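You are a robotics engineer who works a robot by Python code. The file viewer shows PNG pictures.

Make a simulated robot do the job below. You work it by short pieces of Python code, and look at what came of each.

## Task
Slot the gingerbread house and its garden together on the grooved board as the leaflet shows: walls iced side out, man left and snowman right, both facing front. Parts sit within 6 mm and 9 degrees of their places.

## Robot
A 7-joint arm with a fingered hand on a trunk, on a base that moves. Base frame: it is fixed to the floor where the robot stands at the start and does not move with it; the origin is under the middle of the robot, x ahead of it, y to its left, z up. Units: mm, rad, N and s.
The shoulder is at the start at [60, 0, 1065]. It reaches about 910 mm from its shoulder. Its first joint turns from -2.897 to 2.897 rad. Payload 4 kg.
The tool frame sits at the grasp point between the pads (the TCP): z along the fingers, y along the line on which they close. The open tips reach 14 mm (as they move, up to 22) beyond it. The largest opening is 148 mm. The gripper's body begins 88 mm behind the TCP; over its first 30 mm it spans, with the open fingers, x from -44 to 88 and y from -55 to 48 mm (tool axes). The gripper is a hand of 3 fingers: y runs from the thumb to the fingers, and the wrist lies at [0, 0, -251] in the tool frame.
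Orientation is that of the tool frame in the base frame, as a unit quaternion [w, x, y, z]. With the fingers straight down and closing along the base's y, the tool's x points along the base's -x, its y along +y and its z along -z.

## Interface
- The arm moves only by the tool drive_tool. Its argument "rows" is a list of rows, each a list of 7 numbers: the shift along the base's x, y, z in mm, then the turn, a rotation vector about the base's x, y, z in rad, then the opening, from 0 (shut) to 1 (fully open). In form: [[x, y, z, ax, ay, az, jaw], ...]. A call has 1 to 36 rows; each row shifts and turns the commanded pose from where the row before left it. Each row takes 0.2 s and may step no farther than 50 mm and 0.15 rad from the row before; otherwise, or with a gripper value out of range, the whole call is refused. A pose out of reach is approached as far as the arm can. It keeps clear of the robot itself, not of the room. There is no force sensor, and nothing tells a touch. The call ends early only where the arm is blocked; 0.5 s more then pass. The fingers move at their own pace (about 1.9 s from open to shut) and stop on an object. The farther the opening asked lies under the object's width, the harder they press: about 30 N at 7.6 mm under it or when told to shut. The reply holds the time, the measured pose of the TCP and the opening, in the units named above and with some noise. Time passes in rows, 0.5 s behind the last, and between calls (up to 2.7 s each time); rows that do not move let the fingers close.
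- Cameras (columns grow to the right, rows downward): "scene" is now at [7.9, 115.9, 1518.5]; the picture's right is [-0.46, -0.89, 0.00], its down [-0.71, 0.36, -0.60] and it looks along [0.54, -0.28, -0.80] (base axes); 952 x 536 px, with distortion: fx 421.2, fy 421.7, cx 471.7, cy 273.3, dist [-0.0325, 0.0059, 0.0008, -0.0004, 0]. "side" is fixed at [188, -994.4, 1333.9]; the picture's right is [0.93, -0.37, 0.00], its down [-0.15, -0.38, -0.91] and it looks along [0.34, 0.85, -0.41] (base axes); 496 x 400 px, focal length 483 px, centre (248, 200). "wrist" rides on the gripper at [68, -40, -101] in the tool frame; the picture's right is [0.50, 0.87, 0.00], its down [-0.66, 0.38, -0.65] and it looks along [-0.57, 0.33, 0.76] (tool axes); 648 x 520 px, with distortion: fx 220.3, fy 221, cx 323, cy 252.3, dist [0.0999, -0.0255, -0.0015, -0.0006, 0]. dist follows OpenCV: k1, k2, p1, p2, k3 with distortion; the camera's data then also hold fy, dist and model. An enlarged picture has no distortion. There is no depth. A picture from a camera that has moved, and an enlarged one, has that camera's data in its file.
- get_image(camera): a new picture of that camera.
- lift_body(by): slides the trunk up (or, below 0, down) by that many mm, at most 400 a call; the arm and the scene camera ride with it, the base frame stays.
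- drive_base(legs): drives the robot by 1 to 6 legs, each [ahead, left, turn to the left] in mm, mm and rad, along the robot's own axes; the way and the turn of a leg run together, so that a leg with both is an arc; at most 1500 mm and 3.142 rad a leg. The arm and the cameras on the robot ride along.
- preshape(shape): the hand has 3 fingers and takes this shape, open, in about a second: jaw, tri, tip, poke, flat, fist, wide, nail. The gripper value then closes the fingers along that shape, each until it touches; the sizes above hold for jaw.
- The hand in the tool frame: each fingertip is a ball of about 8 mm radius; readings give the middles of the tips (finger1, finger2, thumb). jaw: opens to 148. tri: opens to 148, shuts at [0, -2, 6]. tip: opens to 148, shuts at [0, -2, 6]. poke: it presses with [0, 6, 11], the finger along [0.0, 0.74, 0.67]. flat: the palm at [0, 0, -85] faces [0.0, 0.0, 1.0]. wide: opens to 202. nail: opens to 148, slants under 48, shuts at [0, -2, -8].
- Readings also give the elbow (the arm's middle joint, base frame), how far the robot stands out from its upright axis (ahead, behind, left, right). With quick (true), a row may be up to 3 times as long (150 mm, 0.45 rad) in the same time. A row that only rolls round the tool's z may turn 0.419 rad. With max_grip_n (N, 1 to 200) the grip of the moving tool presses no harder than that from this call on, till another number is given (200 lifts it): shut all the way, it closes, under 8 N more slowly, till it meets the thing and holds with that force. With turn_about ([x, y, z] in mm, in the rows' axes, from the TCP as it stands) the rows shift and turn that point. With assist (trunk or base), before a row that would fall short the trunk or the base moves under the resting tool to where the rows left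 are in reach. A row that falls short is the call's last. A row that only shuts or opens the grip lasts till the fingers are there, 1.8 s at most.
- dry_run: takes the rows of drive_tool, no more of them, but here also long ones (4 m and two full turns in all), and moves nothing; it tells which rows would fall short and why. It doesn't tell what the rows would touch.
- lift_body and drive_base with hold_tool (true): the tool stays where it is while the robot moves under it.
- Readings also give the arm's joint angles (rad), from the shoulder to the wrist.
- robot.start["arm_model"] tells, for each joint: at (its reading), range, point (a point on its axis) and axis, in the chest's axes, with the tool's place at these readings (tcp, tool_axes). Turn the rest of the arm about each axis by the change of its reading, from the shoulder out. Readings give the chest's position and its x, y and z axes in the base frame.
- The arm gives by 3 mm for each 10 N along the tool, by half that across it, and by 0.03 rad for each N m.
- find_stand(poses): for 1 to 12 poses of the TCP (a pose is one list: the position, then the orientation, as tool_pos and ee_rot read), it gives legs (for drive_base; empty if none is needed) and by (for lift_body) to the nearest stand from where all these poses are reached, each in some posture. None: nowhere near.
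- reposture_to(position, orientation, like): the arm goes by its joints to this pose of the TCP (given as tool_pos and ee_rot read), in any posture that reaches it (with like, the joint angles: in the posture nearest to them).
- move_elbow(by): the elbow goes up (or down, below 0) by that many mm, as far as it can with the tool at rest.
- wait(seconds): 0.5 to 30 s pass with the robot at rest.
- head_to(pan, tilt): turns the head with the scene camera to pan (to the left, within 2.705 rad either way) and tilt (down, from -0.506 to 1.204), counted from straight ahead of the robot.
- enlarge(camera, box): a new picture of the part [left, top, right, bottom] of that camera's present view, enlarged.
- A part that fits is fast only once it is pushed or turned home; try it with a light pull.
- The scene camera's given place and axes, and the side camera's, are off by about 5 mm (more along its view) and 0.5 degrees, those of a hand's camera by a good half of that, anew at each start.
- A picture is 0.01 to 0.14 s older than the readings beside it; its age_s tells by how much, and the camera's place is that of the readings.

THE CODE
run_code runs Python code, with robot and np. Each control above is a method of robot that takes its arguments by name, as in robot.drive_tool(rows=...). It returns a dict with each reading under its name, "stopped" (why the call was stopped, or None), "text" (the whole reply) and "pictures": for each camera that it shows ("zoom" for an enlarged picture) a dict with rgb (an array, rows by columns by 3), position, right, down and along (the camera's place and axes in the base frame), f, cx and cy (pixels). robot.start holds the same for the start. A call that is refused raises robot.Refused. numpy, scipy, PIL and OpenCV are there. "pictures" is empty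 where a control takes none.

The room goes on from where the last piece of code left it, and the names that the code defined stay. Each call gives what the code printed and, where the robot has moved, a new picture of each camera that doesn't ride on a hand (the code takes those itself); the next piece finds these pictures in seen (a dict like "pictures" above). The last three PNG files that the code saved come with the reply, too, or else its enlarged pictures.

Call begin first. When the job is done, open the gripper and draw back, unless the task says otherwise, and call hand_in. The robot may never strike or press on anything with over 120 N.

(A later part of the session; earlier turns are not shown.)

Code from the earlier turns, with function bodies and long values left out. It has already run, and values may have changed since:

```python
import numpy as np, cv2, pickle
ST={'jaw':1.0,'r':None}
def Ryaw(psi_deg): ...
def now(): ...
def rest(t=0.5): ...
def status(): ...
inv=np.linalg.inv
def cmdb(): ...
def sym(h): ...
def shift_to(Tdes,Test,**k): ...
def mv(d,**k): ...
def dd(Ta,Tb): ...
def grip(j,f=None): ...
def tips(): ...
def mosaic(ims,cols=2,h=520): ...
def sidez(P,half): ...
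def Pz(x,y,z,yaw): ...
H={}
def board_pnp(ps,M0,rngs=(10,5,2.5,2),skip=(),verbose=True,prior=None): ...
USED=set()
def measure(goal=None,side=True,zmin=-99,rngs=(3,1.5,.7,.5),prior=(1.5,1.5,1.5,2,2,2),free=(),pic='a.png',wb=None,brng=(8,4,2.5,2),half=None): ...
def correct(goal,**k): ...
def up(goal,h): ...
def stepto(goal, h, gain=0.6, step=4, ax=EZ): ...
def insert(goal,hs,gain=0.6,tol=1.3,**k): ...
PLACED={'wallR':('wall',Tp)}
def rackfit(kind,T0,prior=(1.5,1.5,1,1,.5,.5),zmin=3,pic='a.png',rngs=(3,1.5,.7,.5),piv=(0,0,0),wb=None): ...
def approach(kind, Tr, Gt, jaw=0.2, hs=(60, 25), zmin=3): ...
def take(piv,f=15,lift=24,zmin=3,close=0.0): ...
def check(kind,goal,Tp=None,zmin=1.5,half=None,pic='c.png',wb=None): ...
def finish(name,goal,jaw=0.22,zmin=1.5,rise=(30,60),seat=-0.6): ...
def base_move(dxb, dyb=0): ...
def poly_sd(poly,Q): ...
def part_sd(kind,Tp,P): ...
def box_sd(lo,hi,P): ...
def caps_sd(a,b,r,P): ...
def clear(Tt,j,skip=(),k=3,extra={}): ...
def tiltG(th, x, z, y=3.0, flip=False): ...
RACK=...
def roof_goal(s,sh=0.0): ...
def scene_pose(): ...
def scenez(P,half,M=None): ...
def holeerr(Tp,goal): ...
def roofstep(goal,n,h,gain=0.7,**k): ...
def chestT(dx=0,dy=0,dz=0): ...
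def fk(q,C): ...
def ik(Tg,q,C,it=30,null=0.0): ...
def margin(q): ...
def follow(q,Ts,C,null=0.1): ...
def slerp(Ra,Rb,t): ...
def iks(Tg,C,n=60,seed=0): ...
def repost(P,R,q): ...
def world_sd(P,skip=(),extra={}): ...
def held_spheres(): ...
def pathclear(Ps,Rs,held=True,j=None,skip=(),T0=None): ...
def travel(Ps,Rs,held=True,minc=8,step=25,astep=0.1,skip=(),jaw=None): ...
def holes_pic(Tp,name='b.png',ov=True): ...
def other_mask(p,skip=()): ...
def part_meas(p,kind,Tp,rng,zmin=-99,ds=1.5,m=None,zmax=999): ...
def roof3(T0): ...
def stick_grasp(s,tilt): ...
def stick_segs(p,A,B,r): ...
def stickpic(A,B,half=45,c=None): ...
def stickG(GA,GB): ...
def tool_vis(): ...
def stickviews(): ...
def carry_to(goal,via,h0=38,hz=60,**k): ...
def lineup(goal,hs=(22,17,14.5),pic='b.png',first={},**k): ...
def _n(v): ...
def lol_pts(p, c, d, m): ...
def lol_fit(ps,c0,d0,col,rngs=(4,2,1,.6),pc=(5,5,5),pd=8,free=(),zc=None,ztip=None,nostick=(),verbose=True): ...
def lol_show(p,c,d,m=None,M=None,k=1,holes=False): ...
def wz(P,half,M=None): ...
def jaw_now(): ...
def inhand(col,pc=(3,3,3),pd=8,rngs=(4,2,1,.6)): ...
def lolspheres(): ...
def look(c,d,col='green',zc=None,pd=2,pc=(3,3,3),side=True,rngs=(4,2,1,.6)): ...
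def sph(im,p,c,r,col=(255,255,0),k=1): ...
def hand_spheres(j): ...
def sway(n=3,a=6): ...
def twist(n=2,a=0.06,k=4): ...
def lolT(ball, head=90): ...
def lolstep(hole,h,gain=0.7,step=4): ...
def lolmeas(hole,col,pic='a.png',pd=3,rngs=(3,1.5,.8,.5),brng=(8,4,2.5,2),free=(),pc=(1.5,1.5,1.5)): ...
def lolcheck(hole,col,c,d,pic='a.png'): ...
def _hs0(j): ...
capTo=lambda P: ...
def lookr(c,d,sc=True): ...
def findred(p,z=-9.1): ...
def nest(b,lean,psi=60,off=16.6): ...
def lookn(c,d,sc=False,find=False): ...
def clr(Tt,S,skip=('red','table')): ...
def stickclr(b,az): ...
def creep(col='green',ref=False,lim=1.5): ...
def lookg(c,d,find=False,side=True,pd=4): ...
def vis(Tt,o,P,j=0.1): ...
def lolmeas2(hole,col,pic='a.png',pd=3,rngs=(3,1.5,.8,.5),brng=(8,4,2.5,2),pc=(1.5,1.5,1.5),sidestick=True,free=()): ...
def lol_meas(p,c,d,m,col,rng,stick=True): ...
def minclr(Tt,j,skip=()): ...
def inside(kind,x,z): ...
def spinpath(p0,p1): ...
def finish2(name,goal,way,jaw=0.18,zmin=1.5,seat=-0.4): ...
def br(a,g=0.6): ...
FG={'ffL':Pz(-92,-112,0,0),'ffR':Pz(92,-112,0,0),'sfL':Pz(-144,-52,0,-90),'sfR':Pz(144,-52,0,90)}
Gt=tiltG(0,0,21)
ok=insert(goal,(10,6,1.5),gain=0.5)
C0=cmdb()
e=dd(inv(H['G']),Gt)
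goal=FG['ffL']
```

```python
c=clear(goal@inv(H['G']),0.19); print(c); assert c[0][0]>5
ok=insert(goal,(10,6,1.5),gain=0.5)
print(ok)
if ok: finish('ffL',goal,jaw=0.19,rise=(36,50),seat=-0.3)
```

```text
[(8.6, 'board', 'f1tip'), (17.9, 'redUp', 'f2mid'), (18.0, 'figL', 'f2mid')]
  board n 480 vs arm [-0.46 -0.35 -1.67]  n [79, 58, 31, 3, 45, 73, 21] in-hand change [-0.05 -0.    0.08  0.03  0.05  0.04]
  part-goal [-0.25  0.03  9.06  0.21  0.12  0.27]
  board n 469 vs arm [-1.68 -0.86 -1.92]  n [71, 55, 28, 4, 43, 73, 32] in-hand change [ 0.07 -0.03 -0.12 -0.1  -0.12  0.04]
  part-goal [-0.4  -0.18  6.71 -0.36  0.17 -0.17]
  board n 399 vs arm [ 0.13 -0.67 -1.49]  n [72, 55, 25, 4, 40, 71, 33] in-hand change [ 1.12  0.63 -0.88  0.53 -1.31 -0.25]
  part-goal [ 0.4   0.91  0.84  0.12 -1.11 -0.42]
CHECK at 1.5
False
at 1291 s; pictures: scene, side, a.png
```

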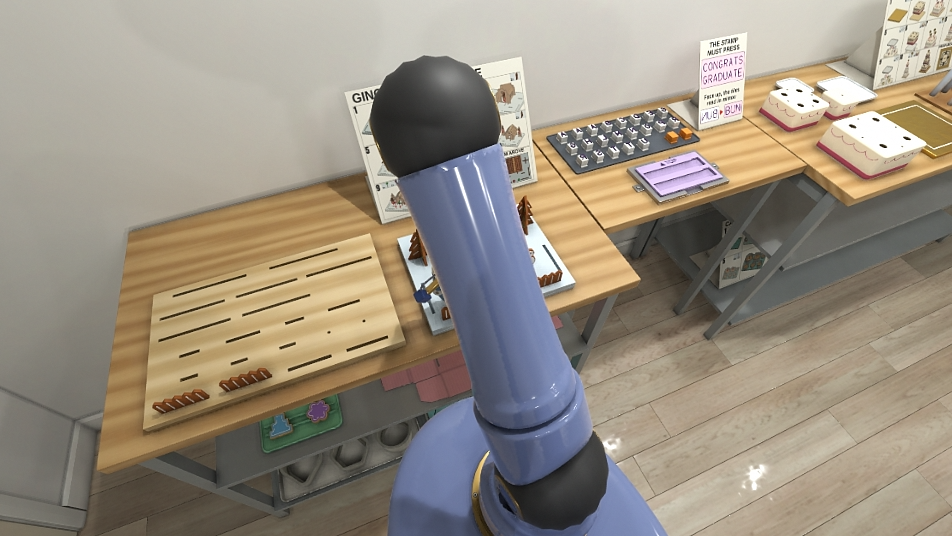

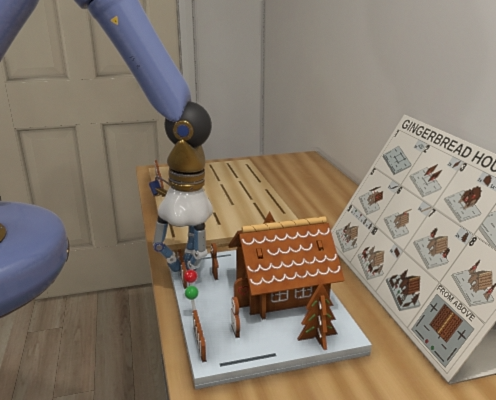

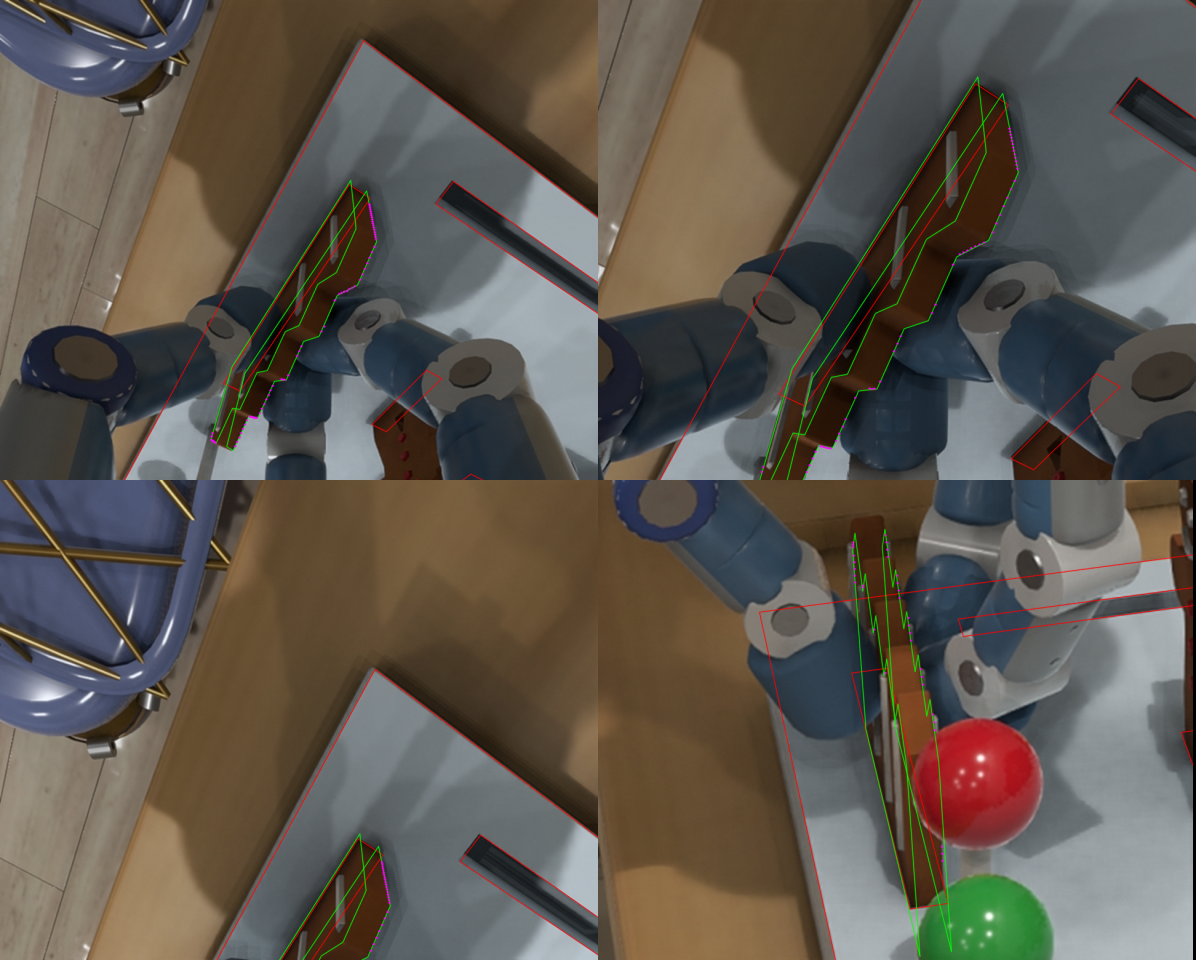

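```python
mv([0,0,-1.5]); rest()
Tp=measure(goal,zmin=1.5,side=False,pic=None)
grip(0.19); rest(); Tp=measure(goal,zmin=1.5,side=False,pic='b.png')
mv([0,0,36],step=8); mv([0,0,50]); rest(); USED.add('ffL')
check('fence',goal,Tp,1.5); PLACED['ffL']=('fence',up(goal,0.8))
```

```text
board n 419 vs arm [-0.64 -0.76 -2.04]  n [73, 56, 24, 5, 38, 72] in-hand change [-0.05 -0.02  0.05  0.02  0.08 -0.08]
  part-goal [ 0.45  1.   -0.71  0.2  -1.09 -0.48]
  board n 457 vs arm [-0.58 -0.63 -1.71]  n [85, 75, 25, 10, 48, 89] in-hand change [-0.29 -0.9  -0.74  0.3   0.22  0.37]
  part-goal [ 0.    0.06 -1.13  0.44 -0.82 -0.14]
  FINAL fence [-0.21  0.14 -2.08  0.26 -0.44 -0.08] n [91, 88, 73, 42, 59, 91, 37]
at 1297 s; pictures: scene, side, b.png, c.png
```

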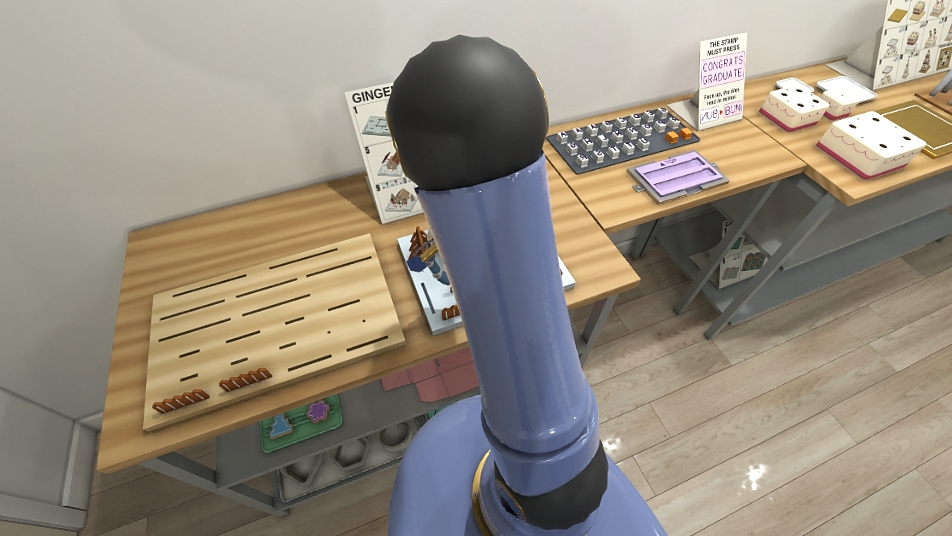

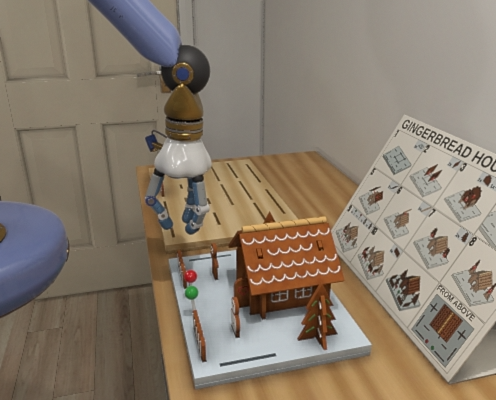

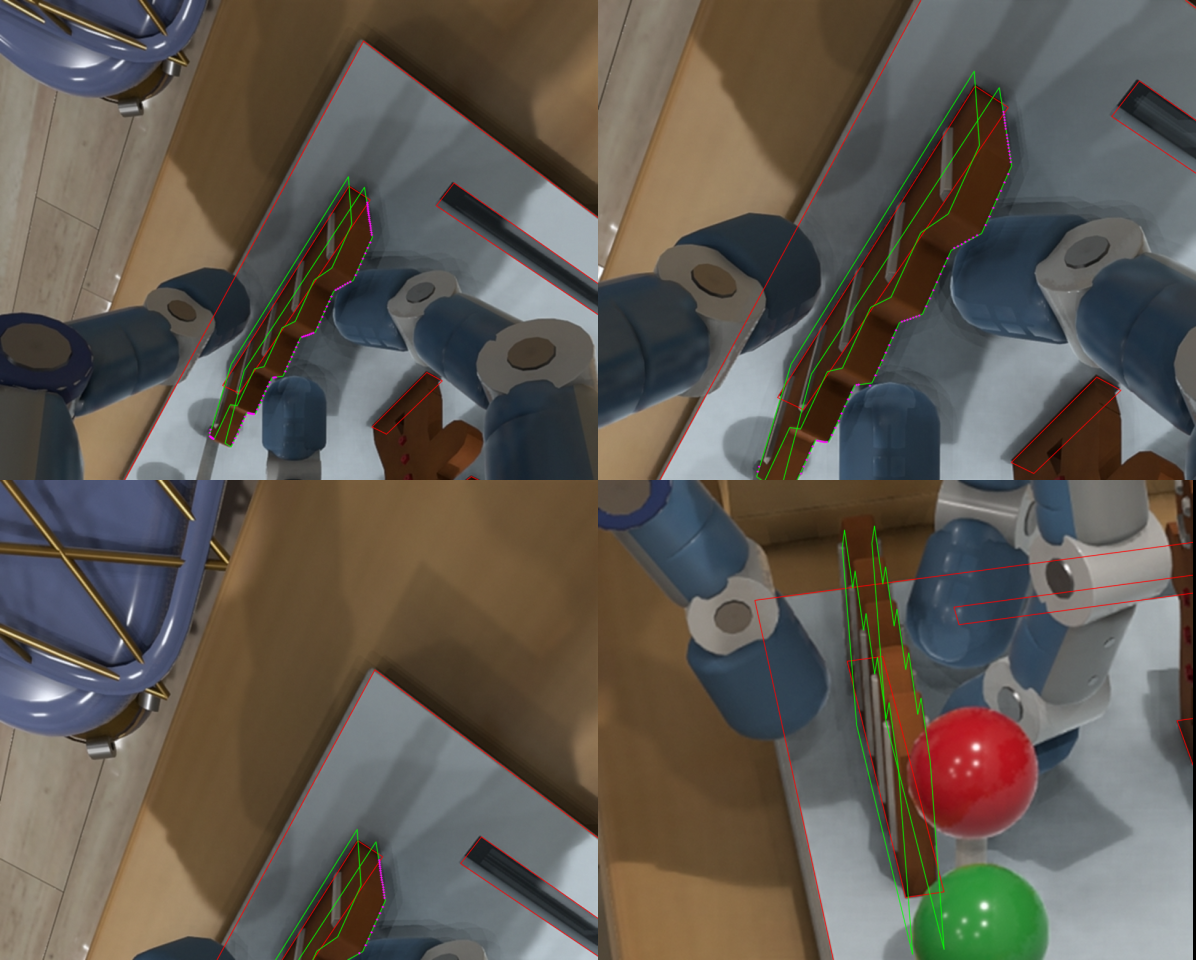

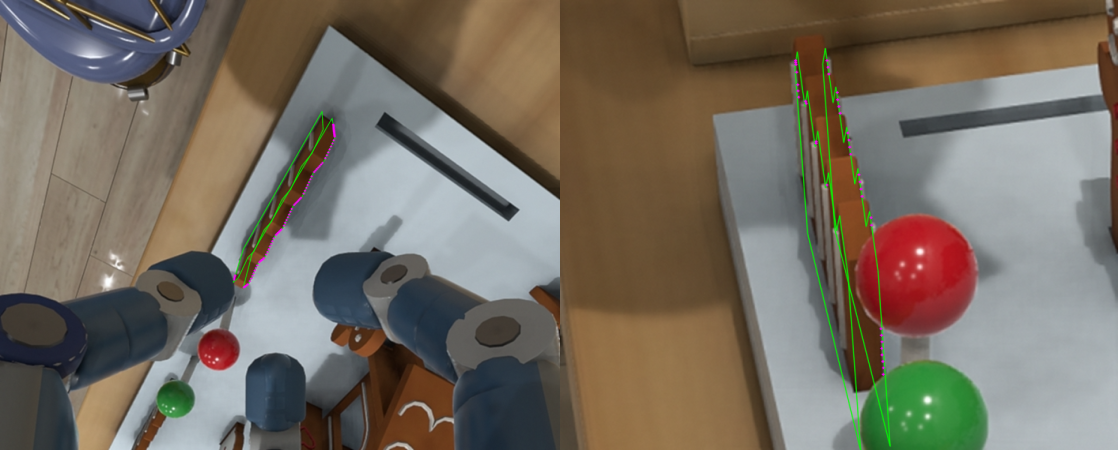

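```python
ST['mask']=None; ST['cmd']=now()
C0=cmdb()
travel([np.array([C0[0,3]-20,-125,130.]),np.array([-505,-113,110.])],[Ryaw(90)]*2,held=False,jaw=0.2)
approach('fence',RACK['f2'][1],Gt,jaw=0.19,hs=(60,36),zmin=3)
```

```text
path [(56.3, 'figL', 'f2tip', 0.5), (59.5, 'f2', 'f1tip', 1.0)] every row is in reach
  rackfit n [88, 96, 43] part [ 0.14  0.89 -0.43  0.07 -0.12 -0.04]
  above [-1.04 -2.17 35.34  0.14 -0.27  0.09]
  rackfit n [59, 65, 13] part [ 0.63  0.36  0.97  0.28 -0.2  -0.09]
  at [ 0.24  0.48  0.69 -0.11  0.19  0.1 ]
at 1307 s; pictures: scene, side, a.png
```

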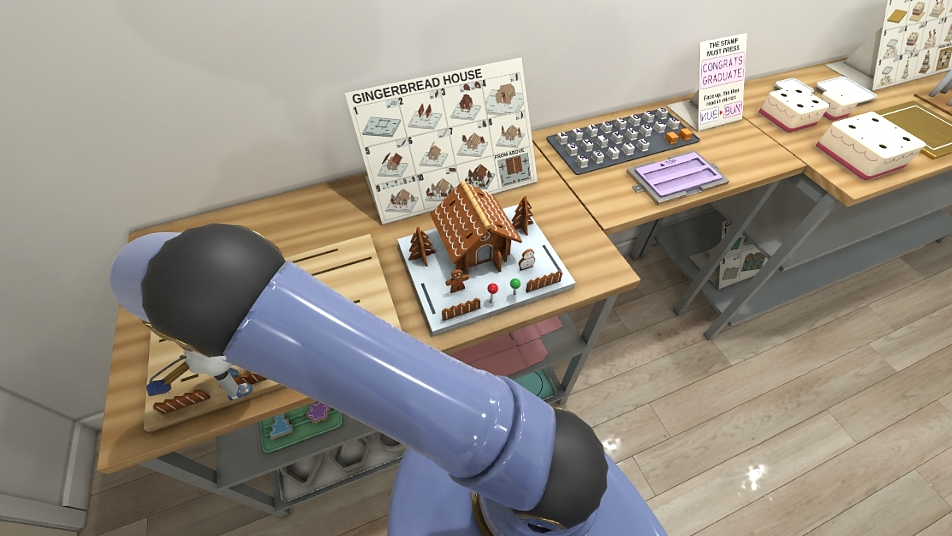

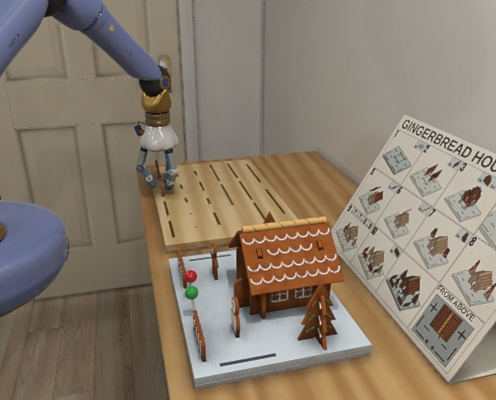

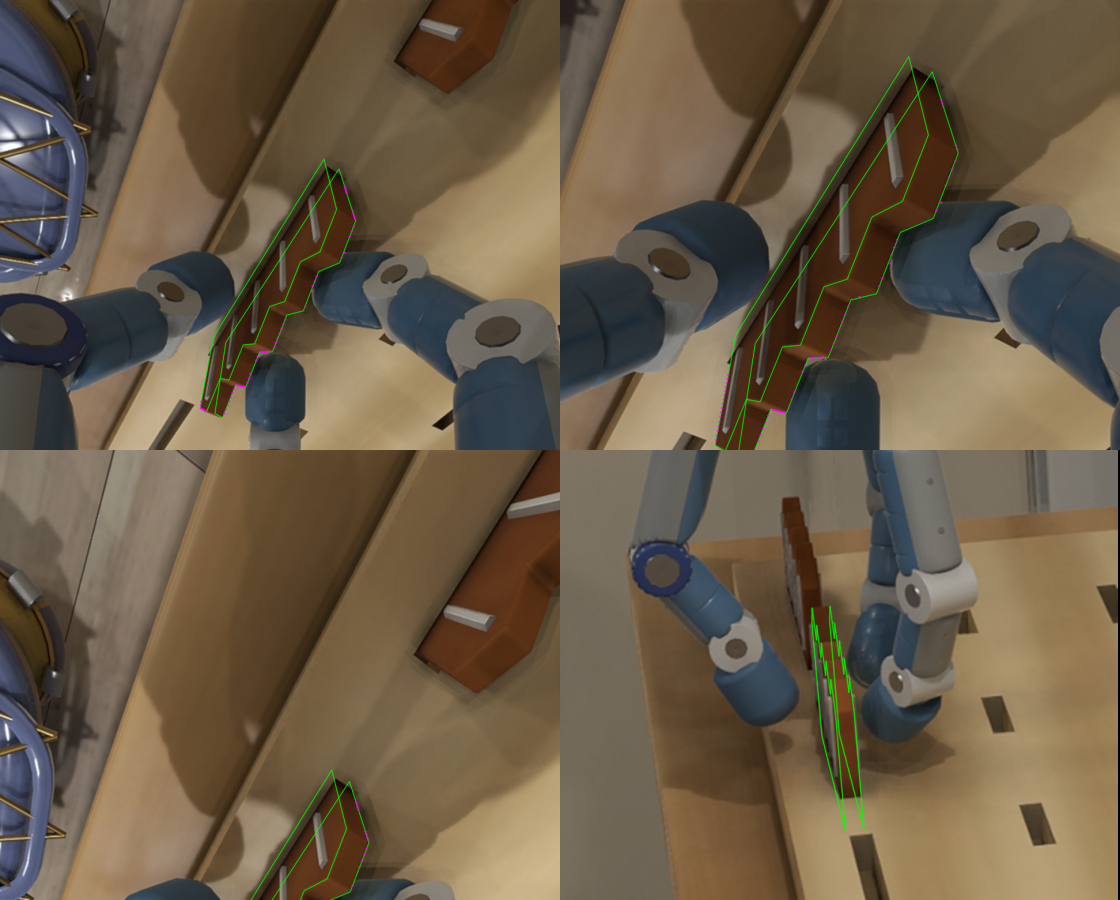

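```python
take((0,0,21),f=12,zmin=3)
e=dd(inv(H['G']),Gt); print('grasp err',e)
assert abs(e[:3]).max()<3 and abs(e[3:]).max()<5
del RACK['f2']; goal=FG['sfR']
print(clear(goal@inv(H['G']),0.19))
carry_to(goal,[(-250,-140,150,90),(20,-165,150,130),(148,-125,150,180)],h0=38,hz=70)
ST['mask']=(); lineup(goal)
```

```text
w 7.4 [[5.8, 5.5, 3.8], [-5.8, 4.6, 3.5], [-0.2, -12.1, 6.4]]
  rackfit n [66, 66, 19] part [ 0.18  0.43  1.32  0.9  -0.77  0.01]
w 6.7 [[5.8, 5.5, 3.8], [-5.8, 4.6, 3.5], [-0.2, -12.1, 6.4]]
  rackfit n [113, 106, 62] part [-0.24  0.47  0.15  2.41  0.21 -0.11]
grasp err [ 0.63  1.22 -0.99 -3.7   0.96  0.31]
[(8.9, 'board', 'f2tip'), (16.1, 'ffR', 'f1mid'), (21.3, 'roofR', 'f2prox')]
  path [(35.4, 'f1', 'HELD', 0.17), (93.0, 'f1', 'HELD', 0.05), (65.3, 'greenUp', 'HELD', 0.91), (70.3, 'greenUp', 'HELD', 0.09), (65.8, 'ffR', 'HELD', 1.0), (19.6, 'ffR', 'HELD', 1.0)] every row is in reach
  board n 520 vs arm [ 0.13 -0.65 -0.56]  n [85, 81, 59, 17, 67, 80, 125] in-hand change [-0.06  0.5  -0.33  0.47  0.4   0.94]
  part-goal [ 0.79 -2.8  36.48  0.19  0.74  1.39]
  board n 393 vs arm [-1.32 -0.24 -0.11]  n [69, 62, 35, 1, 47, 77, 135] in-hand change [-0.26 -0.62  0.51 -0.4  -0.06 -0.39]
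  part-goal [ 0.74  0.42 22.97 -0.13 -0.42 -0.31]
  board n 359 vs arm [-0.44 -0.2   0.29]  n [71, 65, 35, 1, 47, 80, 136] in-hand change [-0.04 -0.05 -0.06 -0.11  0.15 -0.02]
  part-goal [ 0.4  -0.51 17.6  -0.29 -0.52 -0.33]
  board n 336 vs arm [-1.12 -0.3   0.05]  n [75, 65, 35, 1, 47, 82, 140] in-hand change [ 0.01  0.02 -0.1  -0.03 -0.06  0.02]
  part-goal [-0.16 -0.74 15.13 -0.07 -0.1  -0.32]
at 1327 s; pictures: scene, side, a.png, b.png
```

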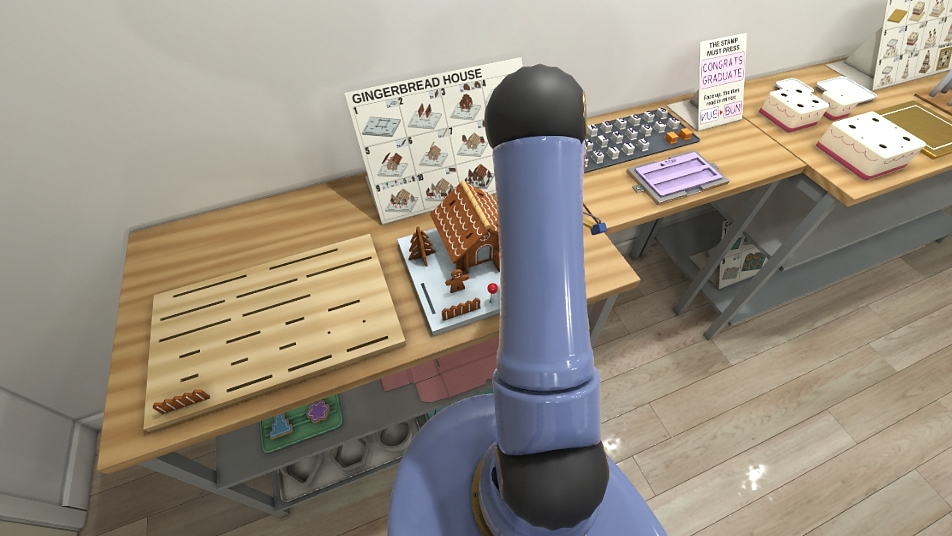

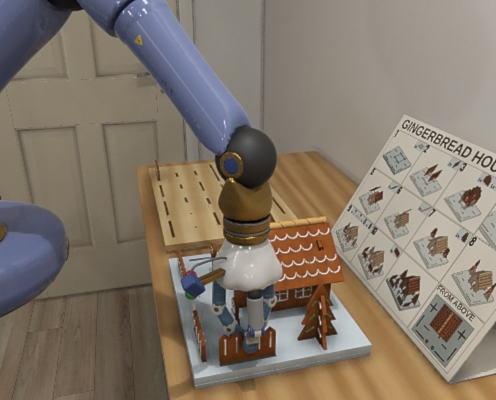

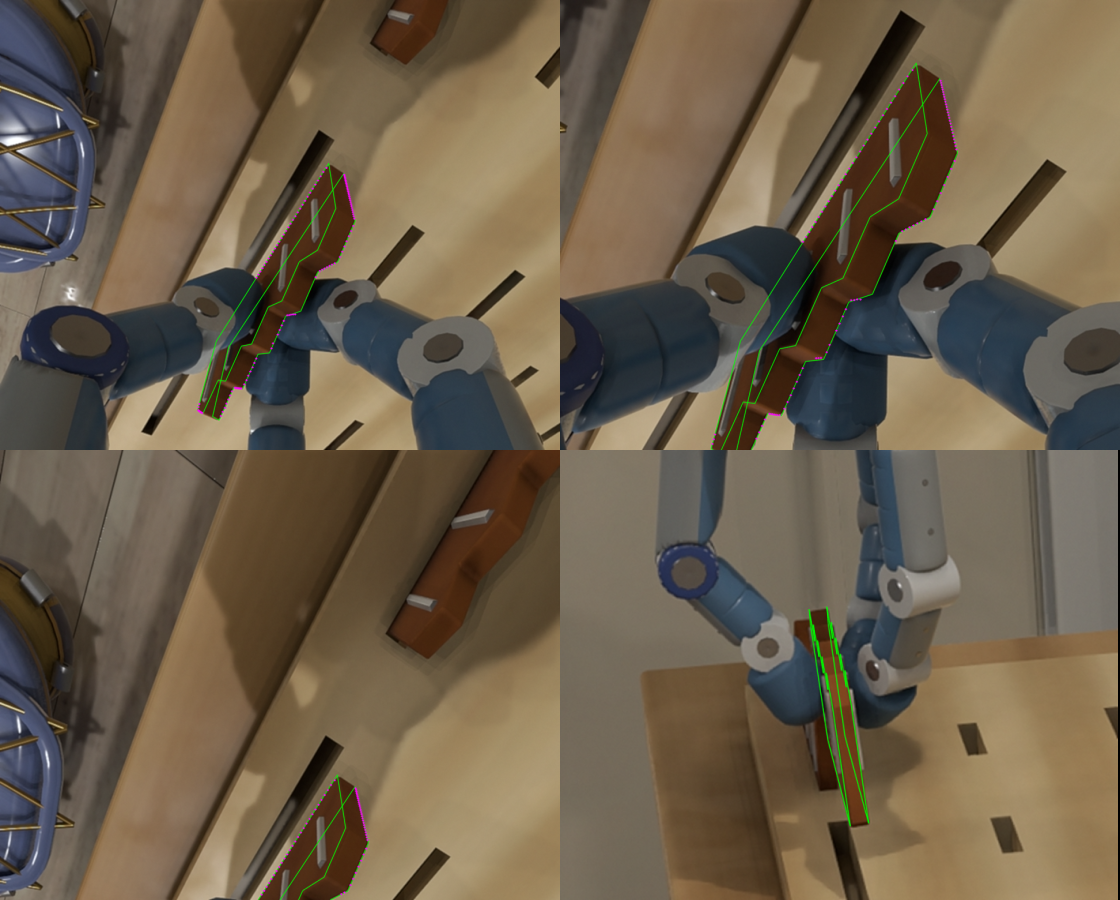

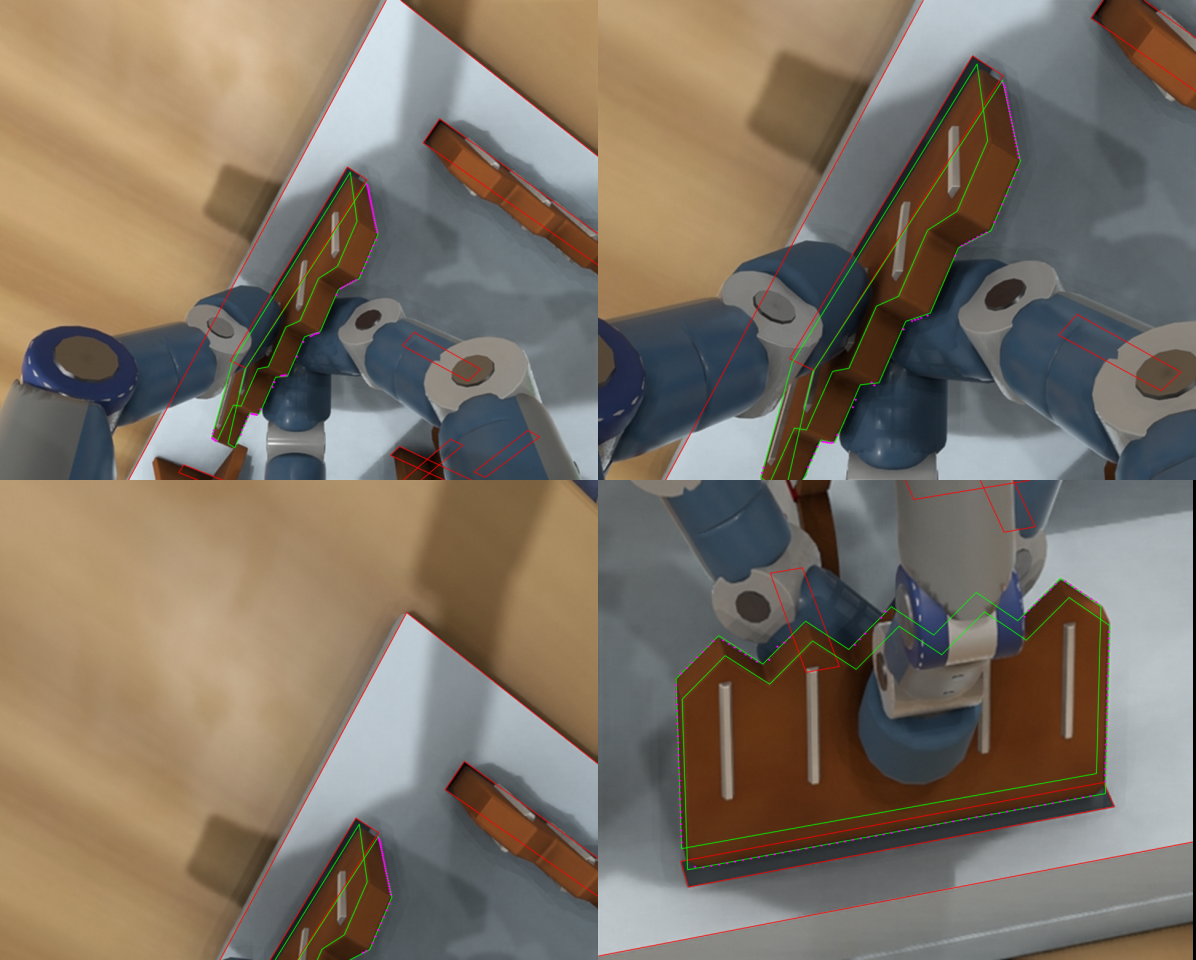

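```python
stepto(goal,13.5,gain=0.8); Tp=measure(goal,pic=None)
e=dd(Tp,goal)
if abs(e[:2]).max()<0.7:
    ok=insert(goal,(10,6,1.5),gain=0.5)
    print(ok)
    if ok: finish('sfR',goal,jaw=0.19,rise=(36,50),seat=-0.2)
```

```text
board n 319 vs arm [ 0.5  -0.42 -0.05]  n [72, 67, 35, 1, 47, 79, 140] in-hand change [ 0.    0.02  0.08  0.08 -0.01  0.01]
  part-goal [-0.09  0.4  13.92  0.07  0.44  0.18]
  board n 305 vs arm [ 0.32 -0.63  0.45]  n [75, 67, 33, 1, 47, 80, 81] in-hand change [ 0.04 -0.4   0.24 -0.86 -0.06 -0.02]
  part-goal [-0.21  0.14  9.76 -0.02 -0.91  0.16]
  board n 298 vs arm [0.6  0.81 0.13]  n [72, 55, 30, 1, 42, 77, 77] in-hand change [-0.1   0.21 -0.08  0.6   0.37  0.01]
  part-goal [ 0.62  0.67  5.57 -0.25  0.15  0.17]
  board n 288 vs arm [ 0.12 -0.2   0.88]  n [67, 54, 27, 2, 37, 67, 83] in-hand change [ 0.1   0.04 -0.03  0.04 -0.26 -0.05]
  part-goal [0.15 0.06 1.85 0.05 0.2  0.12]
True
  board n 280 vs arm [-0.6   0.17  0.68]  n [62, 56, 25, 1, 33, 63, 81] in-hand change [-0.11 -0.21  0.23 -0.77  0.33  0.49]
  part-goal [-0.19  0.11  0.95 -0.3  -0.66  0.07]
  board n 332 vs arm [ 0.32  0.5  -0.02]  n [77, 67, 23, 7, 40, 73, 80] in-hand change [-0.23 -0.52  0.97 -0.   -0.29 -0.07]
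  part-goal [-0.07  0.09  0.8   0.02 -0.57  0.04]
  FINAL fence [-0.02 -0.01  0.61 -0.16 -0.83  0.05] n [91, 91, 70, 41, 59, 91, 104]
at 1337 s; pictures: scene, side, a.png, c.png
```

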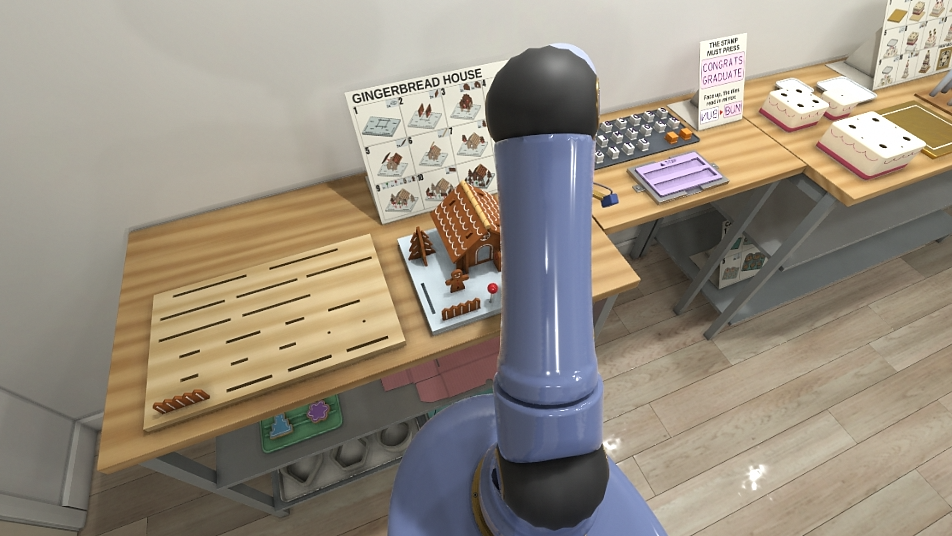

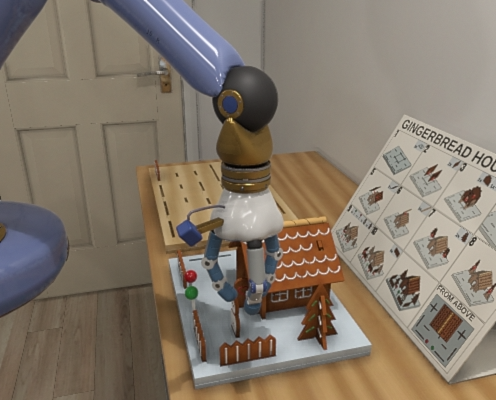

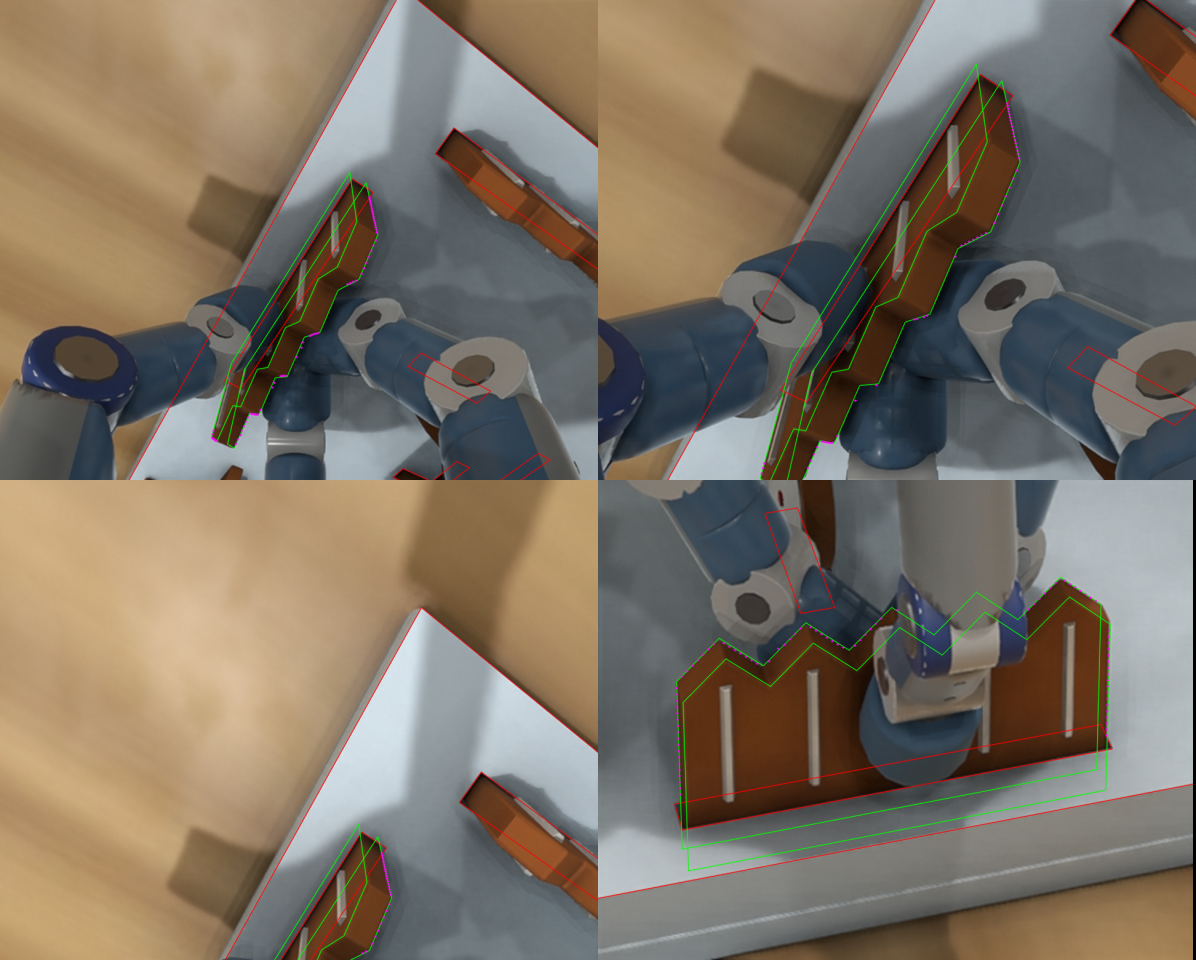

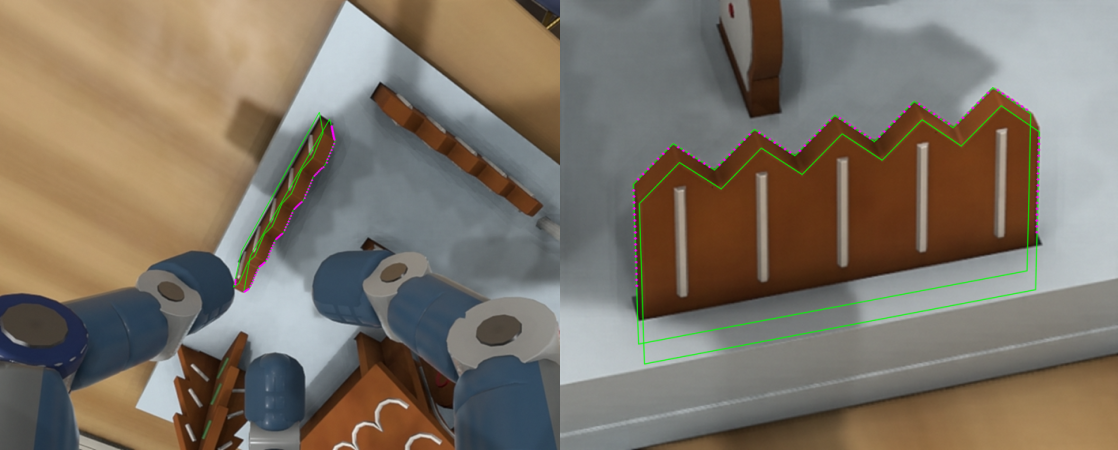

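```python
ST['mask']=None; ST['cmd']=now()
C0=cmdb()
travel([np.array([150,-130,150.]),np.array([20,-165,150.]),np.array([-250,-140,140.]),np.array([-615,-113,110.])],[Ryaw(180),Ryaw(130),Ryaw(90),Ryaw(90)],held=False,jaw=0.2)
approach('fence',RACK['f1'][1],Gt,jaw=0.19,hs=(60,36),zmin=3)
status()
```

```text
path [(59.2, 'figR', 'f2tip', 0.14), (85.4, 'greenUp', 'f2tip', 0.91), (83.8, 'redUp', 'f2tip', 0.23), (59.5, 'f1', 'f1tip', 1.0)] every row is in reach
  rackfit n [89, 88, 47] part [ 0.4   0.32  0.29  0.17 -0.21 -0.02]
  above [ 1.44  0.   35.86 -0.1   0.07 -0.13]
  rackfit n [68, 77, 21] part [ 0.15  1.11  0.26  0.26 -0.15 -0.11]
  at [-1.11  1.58  0.2   0.43 -0.25  0.24]
  rackfit n [49, 56, 7] part [ 0.63  1.21  0.69  0.29 -0.17 -0.08]
  at [ 0.46 -1.   -0.96 -0.07  0.01  0.29]
pos [425.3, 251.7, 886.2] q [0.0, 0.749, 0.663, 0.0] w 27.4 tips [[19.0, 11.1, 5.9], [-19.2, 10.9, 5.6], [0.7, -22.3, 6.2]] 
  J [-0.937, 1.072, -0.243, 1.033, 0.246, 1.063, 0.798] elbow [197.2, 56.5, 1263.9] chest [-58.8, -183.7, 1131.9] base [-61.1, -182.9, -0.021] t 1352.9
at 1353 s; pictures: scene, side, a.png
```

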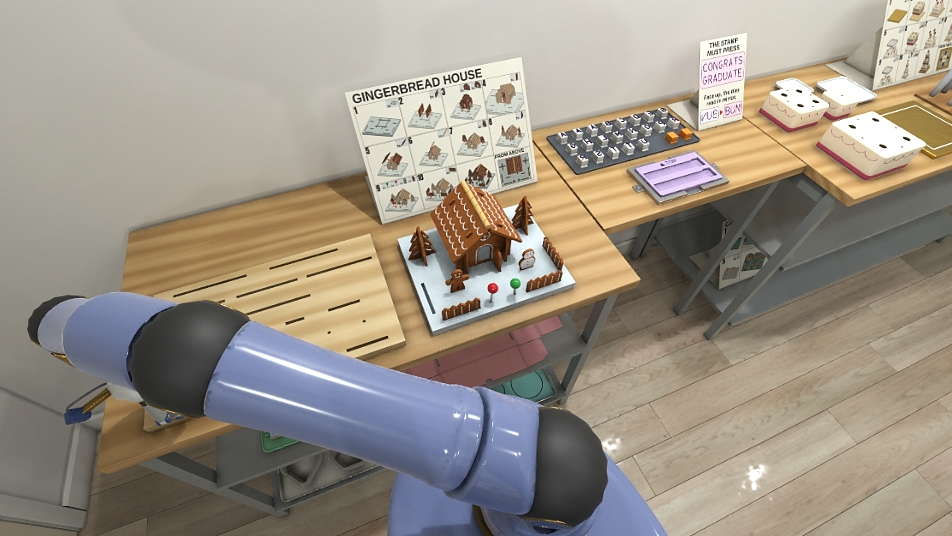

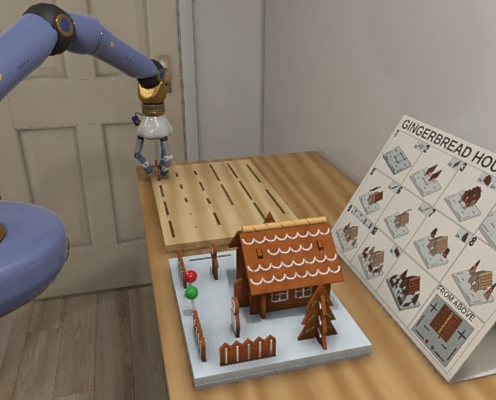

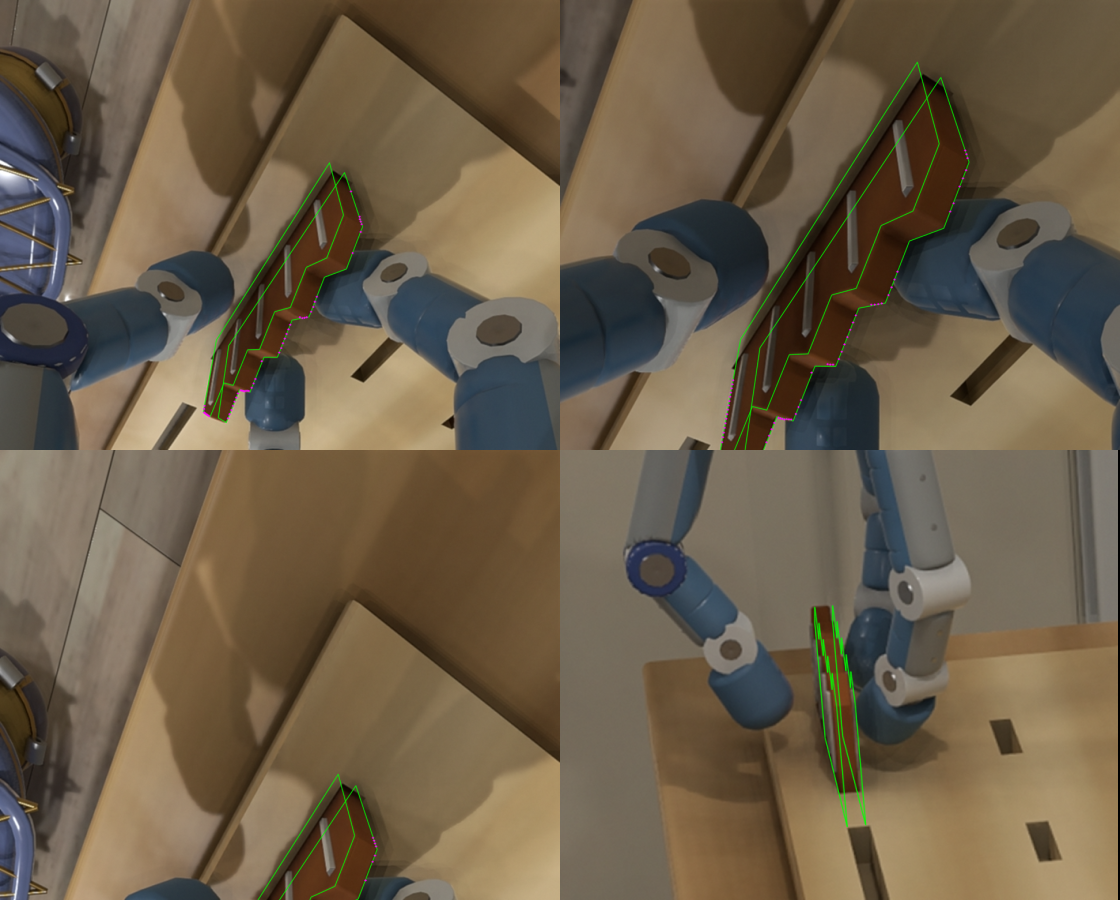

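```python
mv([0,0.9,0.4]); rest()
take((0,0,21),f=12,zmin=3)
e=dd(inv(H['G']),Gt); print('grasp err',e)
assert abs(e[:3]).max()<3 and abs(e[3:]).max()<5
del RACK['f1']; goal=FG['sfL']
print(clear(goal@inv(H['G']),0.19))
carry_to(goal,[(-420,-110,120,60),(-220,-70,130,0)],h0=38,hz=60)
ST['mask']=(); lineup(goal)
```

```text
w 6.7 [[5.7, 5.7, 4.9], [-7.0, 6.1, 4.4], [0.3, -10.7, 6.5]]
  rackfit n [61, 61, 15] part [ 0.8  -0.    1.11  0.89 -0.4  -0.23]
w 7.1 [[5.5, 5.7, 5.3], [-5.8, 6.1, 3.2], [-0.3, -10.8, 5.7]]
  rackfit n [111, 100, 58] part [-0.58  0.03  0.84  2.72  0.23  0.4 ]
grasp err [ 0.38  0.61 -3.1  -3.97  0.34  0.22]
Traceback (most recent call last):
  File "code213", line 4, in <module>
    assert abs(e[:3]).max()<3 and abs(e[3:]).max()<5
           ^^^^^^^^^^^^^^^^^^^^^^^^^^^^^^^^^^^^^^^^^
AssertionError
at 1359 s; pictures: scene, side, a.png
```

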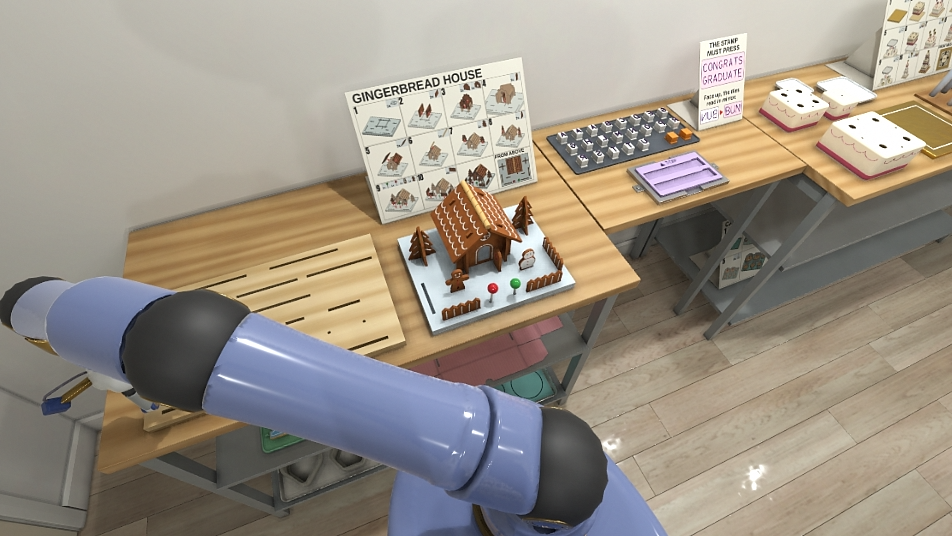

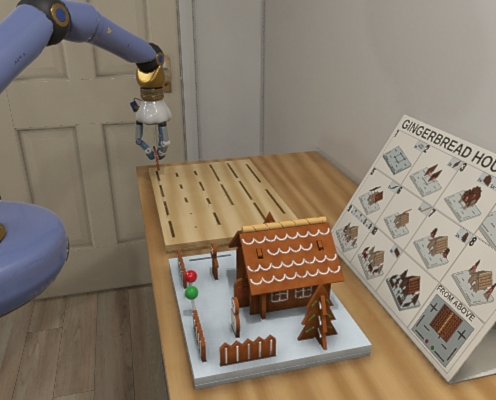

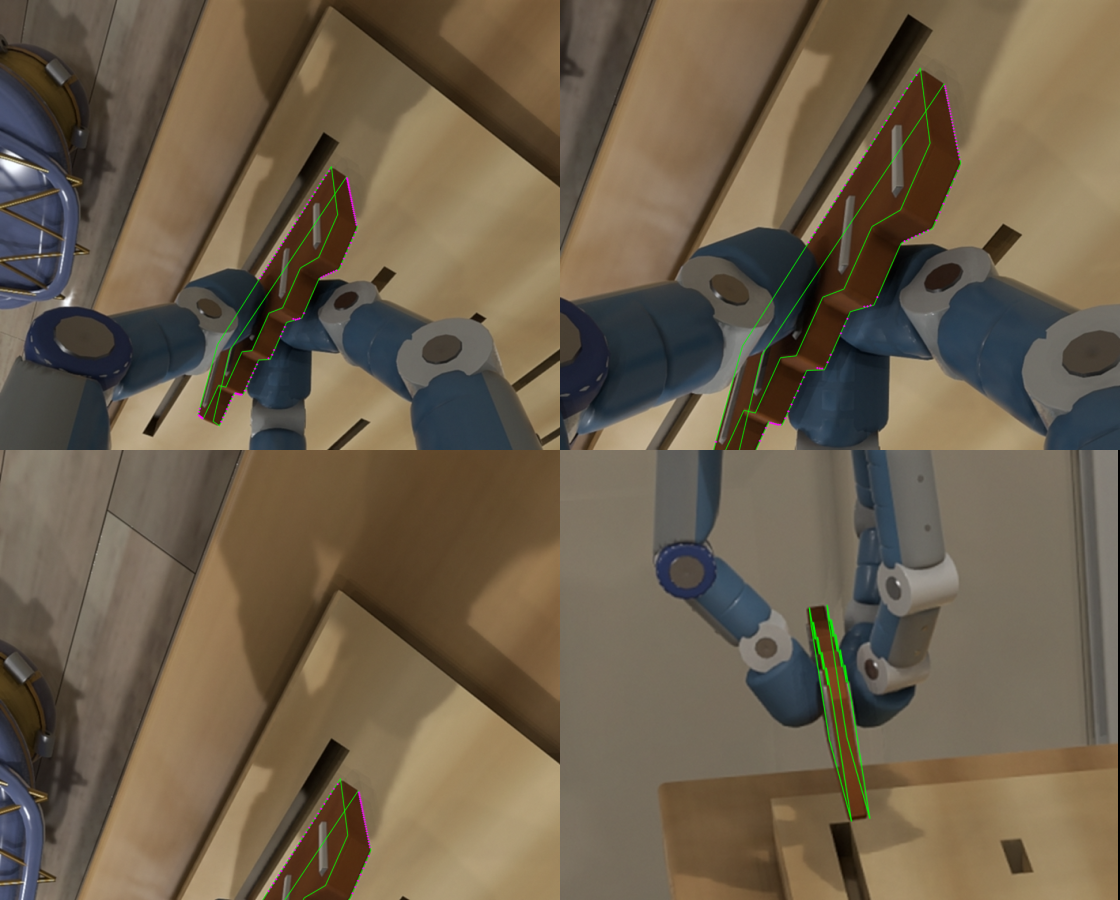

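```python
del RACK['f1']; goal=FG['sfL']
c=clear(goal@inv(H['G']),0.19); print(c); assert c[0][0]>5
carry_to(goal,[(-420,-110,120,60),(-220,-70,130,0)],h0=38,hz=60)
ST['mask']=(); lineup(goal)
```

```text
[(7.0, 'board', 'f2tip'), (13.3, 'ffL', 'f2mid'), (18.8, 'figL', 'f2tip')]
  path [(43.7, 'rack', 'HELD', 0.25), (83.5, 'rack', 'HELD', 0.33), (84.1, 'rack', 'HELD', 0.06), (56.7, 'ffL', 'HELD', 1.0), (19.6, 'ffL', 'HELD', 1.0)] every row is in reach
  board n 304 vs arm [ 1.14 -0.62  0.19]  n [87, 77, 58, 18, 68, 87, 77] in-hand change [-0.2   0.27  0.13  0.91  0.2   0.01]
  part-goal [-1.16  2.38 37.16  0.44 -1.14 -0.14]
  board n 133 vs arm [ 0.43 -0.6   0.42]  n [88, 75, 58, 14, 66, 91, 84] in-hand change [ 0.24  0.1  -0.53 -0.11 -0.12 -0.16]
  part-goal [ 1.34 -1.16 21.83 -0.21  0.03  0.21]
  board n 117 vs arm [ 0.06  0.46 -0.  ]  n [85, 44, 46, 17, 65, 85, 89] in-hand change [-0.3  -0.47 -0.   -0.58  0.46 -0.16]
  part-goal [-1.22 -0.26 17.4   0.13  0.9  -0.33]
  board n 107 vs arm [ 1.02 -1.15  1.12]  n [83, 73, 59, 14, 66, 95, 93] in-hand change [ 0.29  0.37 -0.13  0.47 -0.34  0.05]
  part-goal [-0.42  0.27 14.43 -0.18 -0.02  0.23]
at 1371 s; pictures: scene, side, b.png
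```

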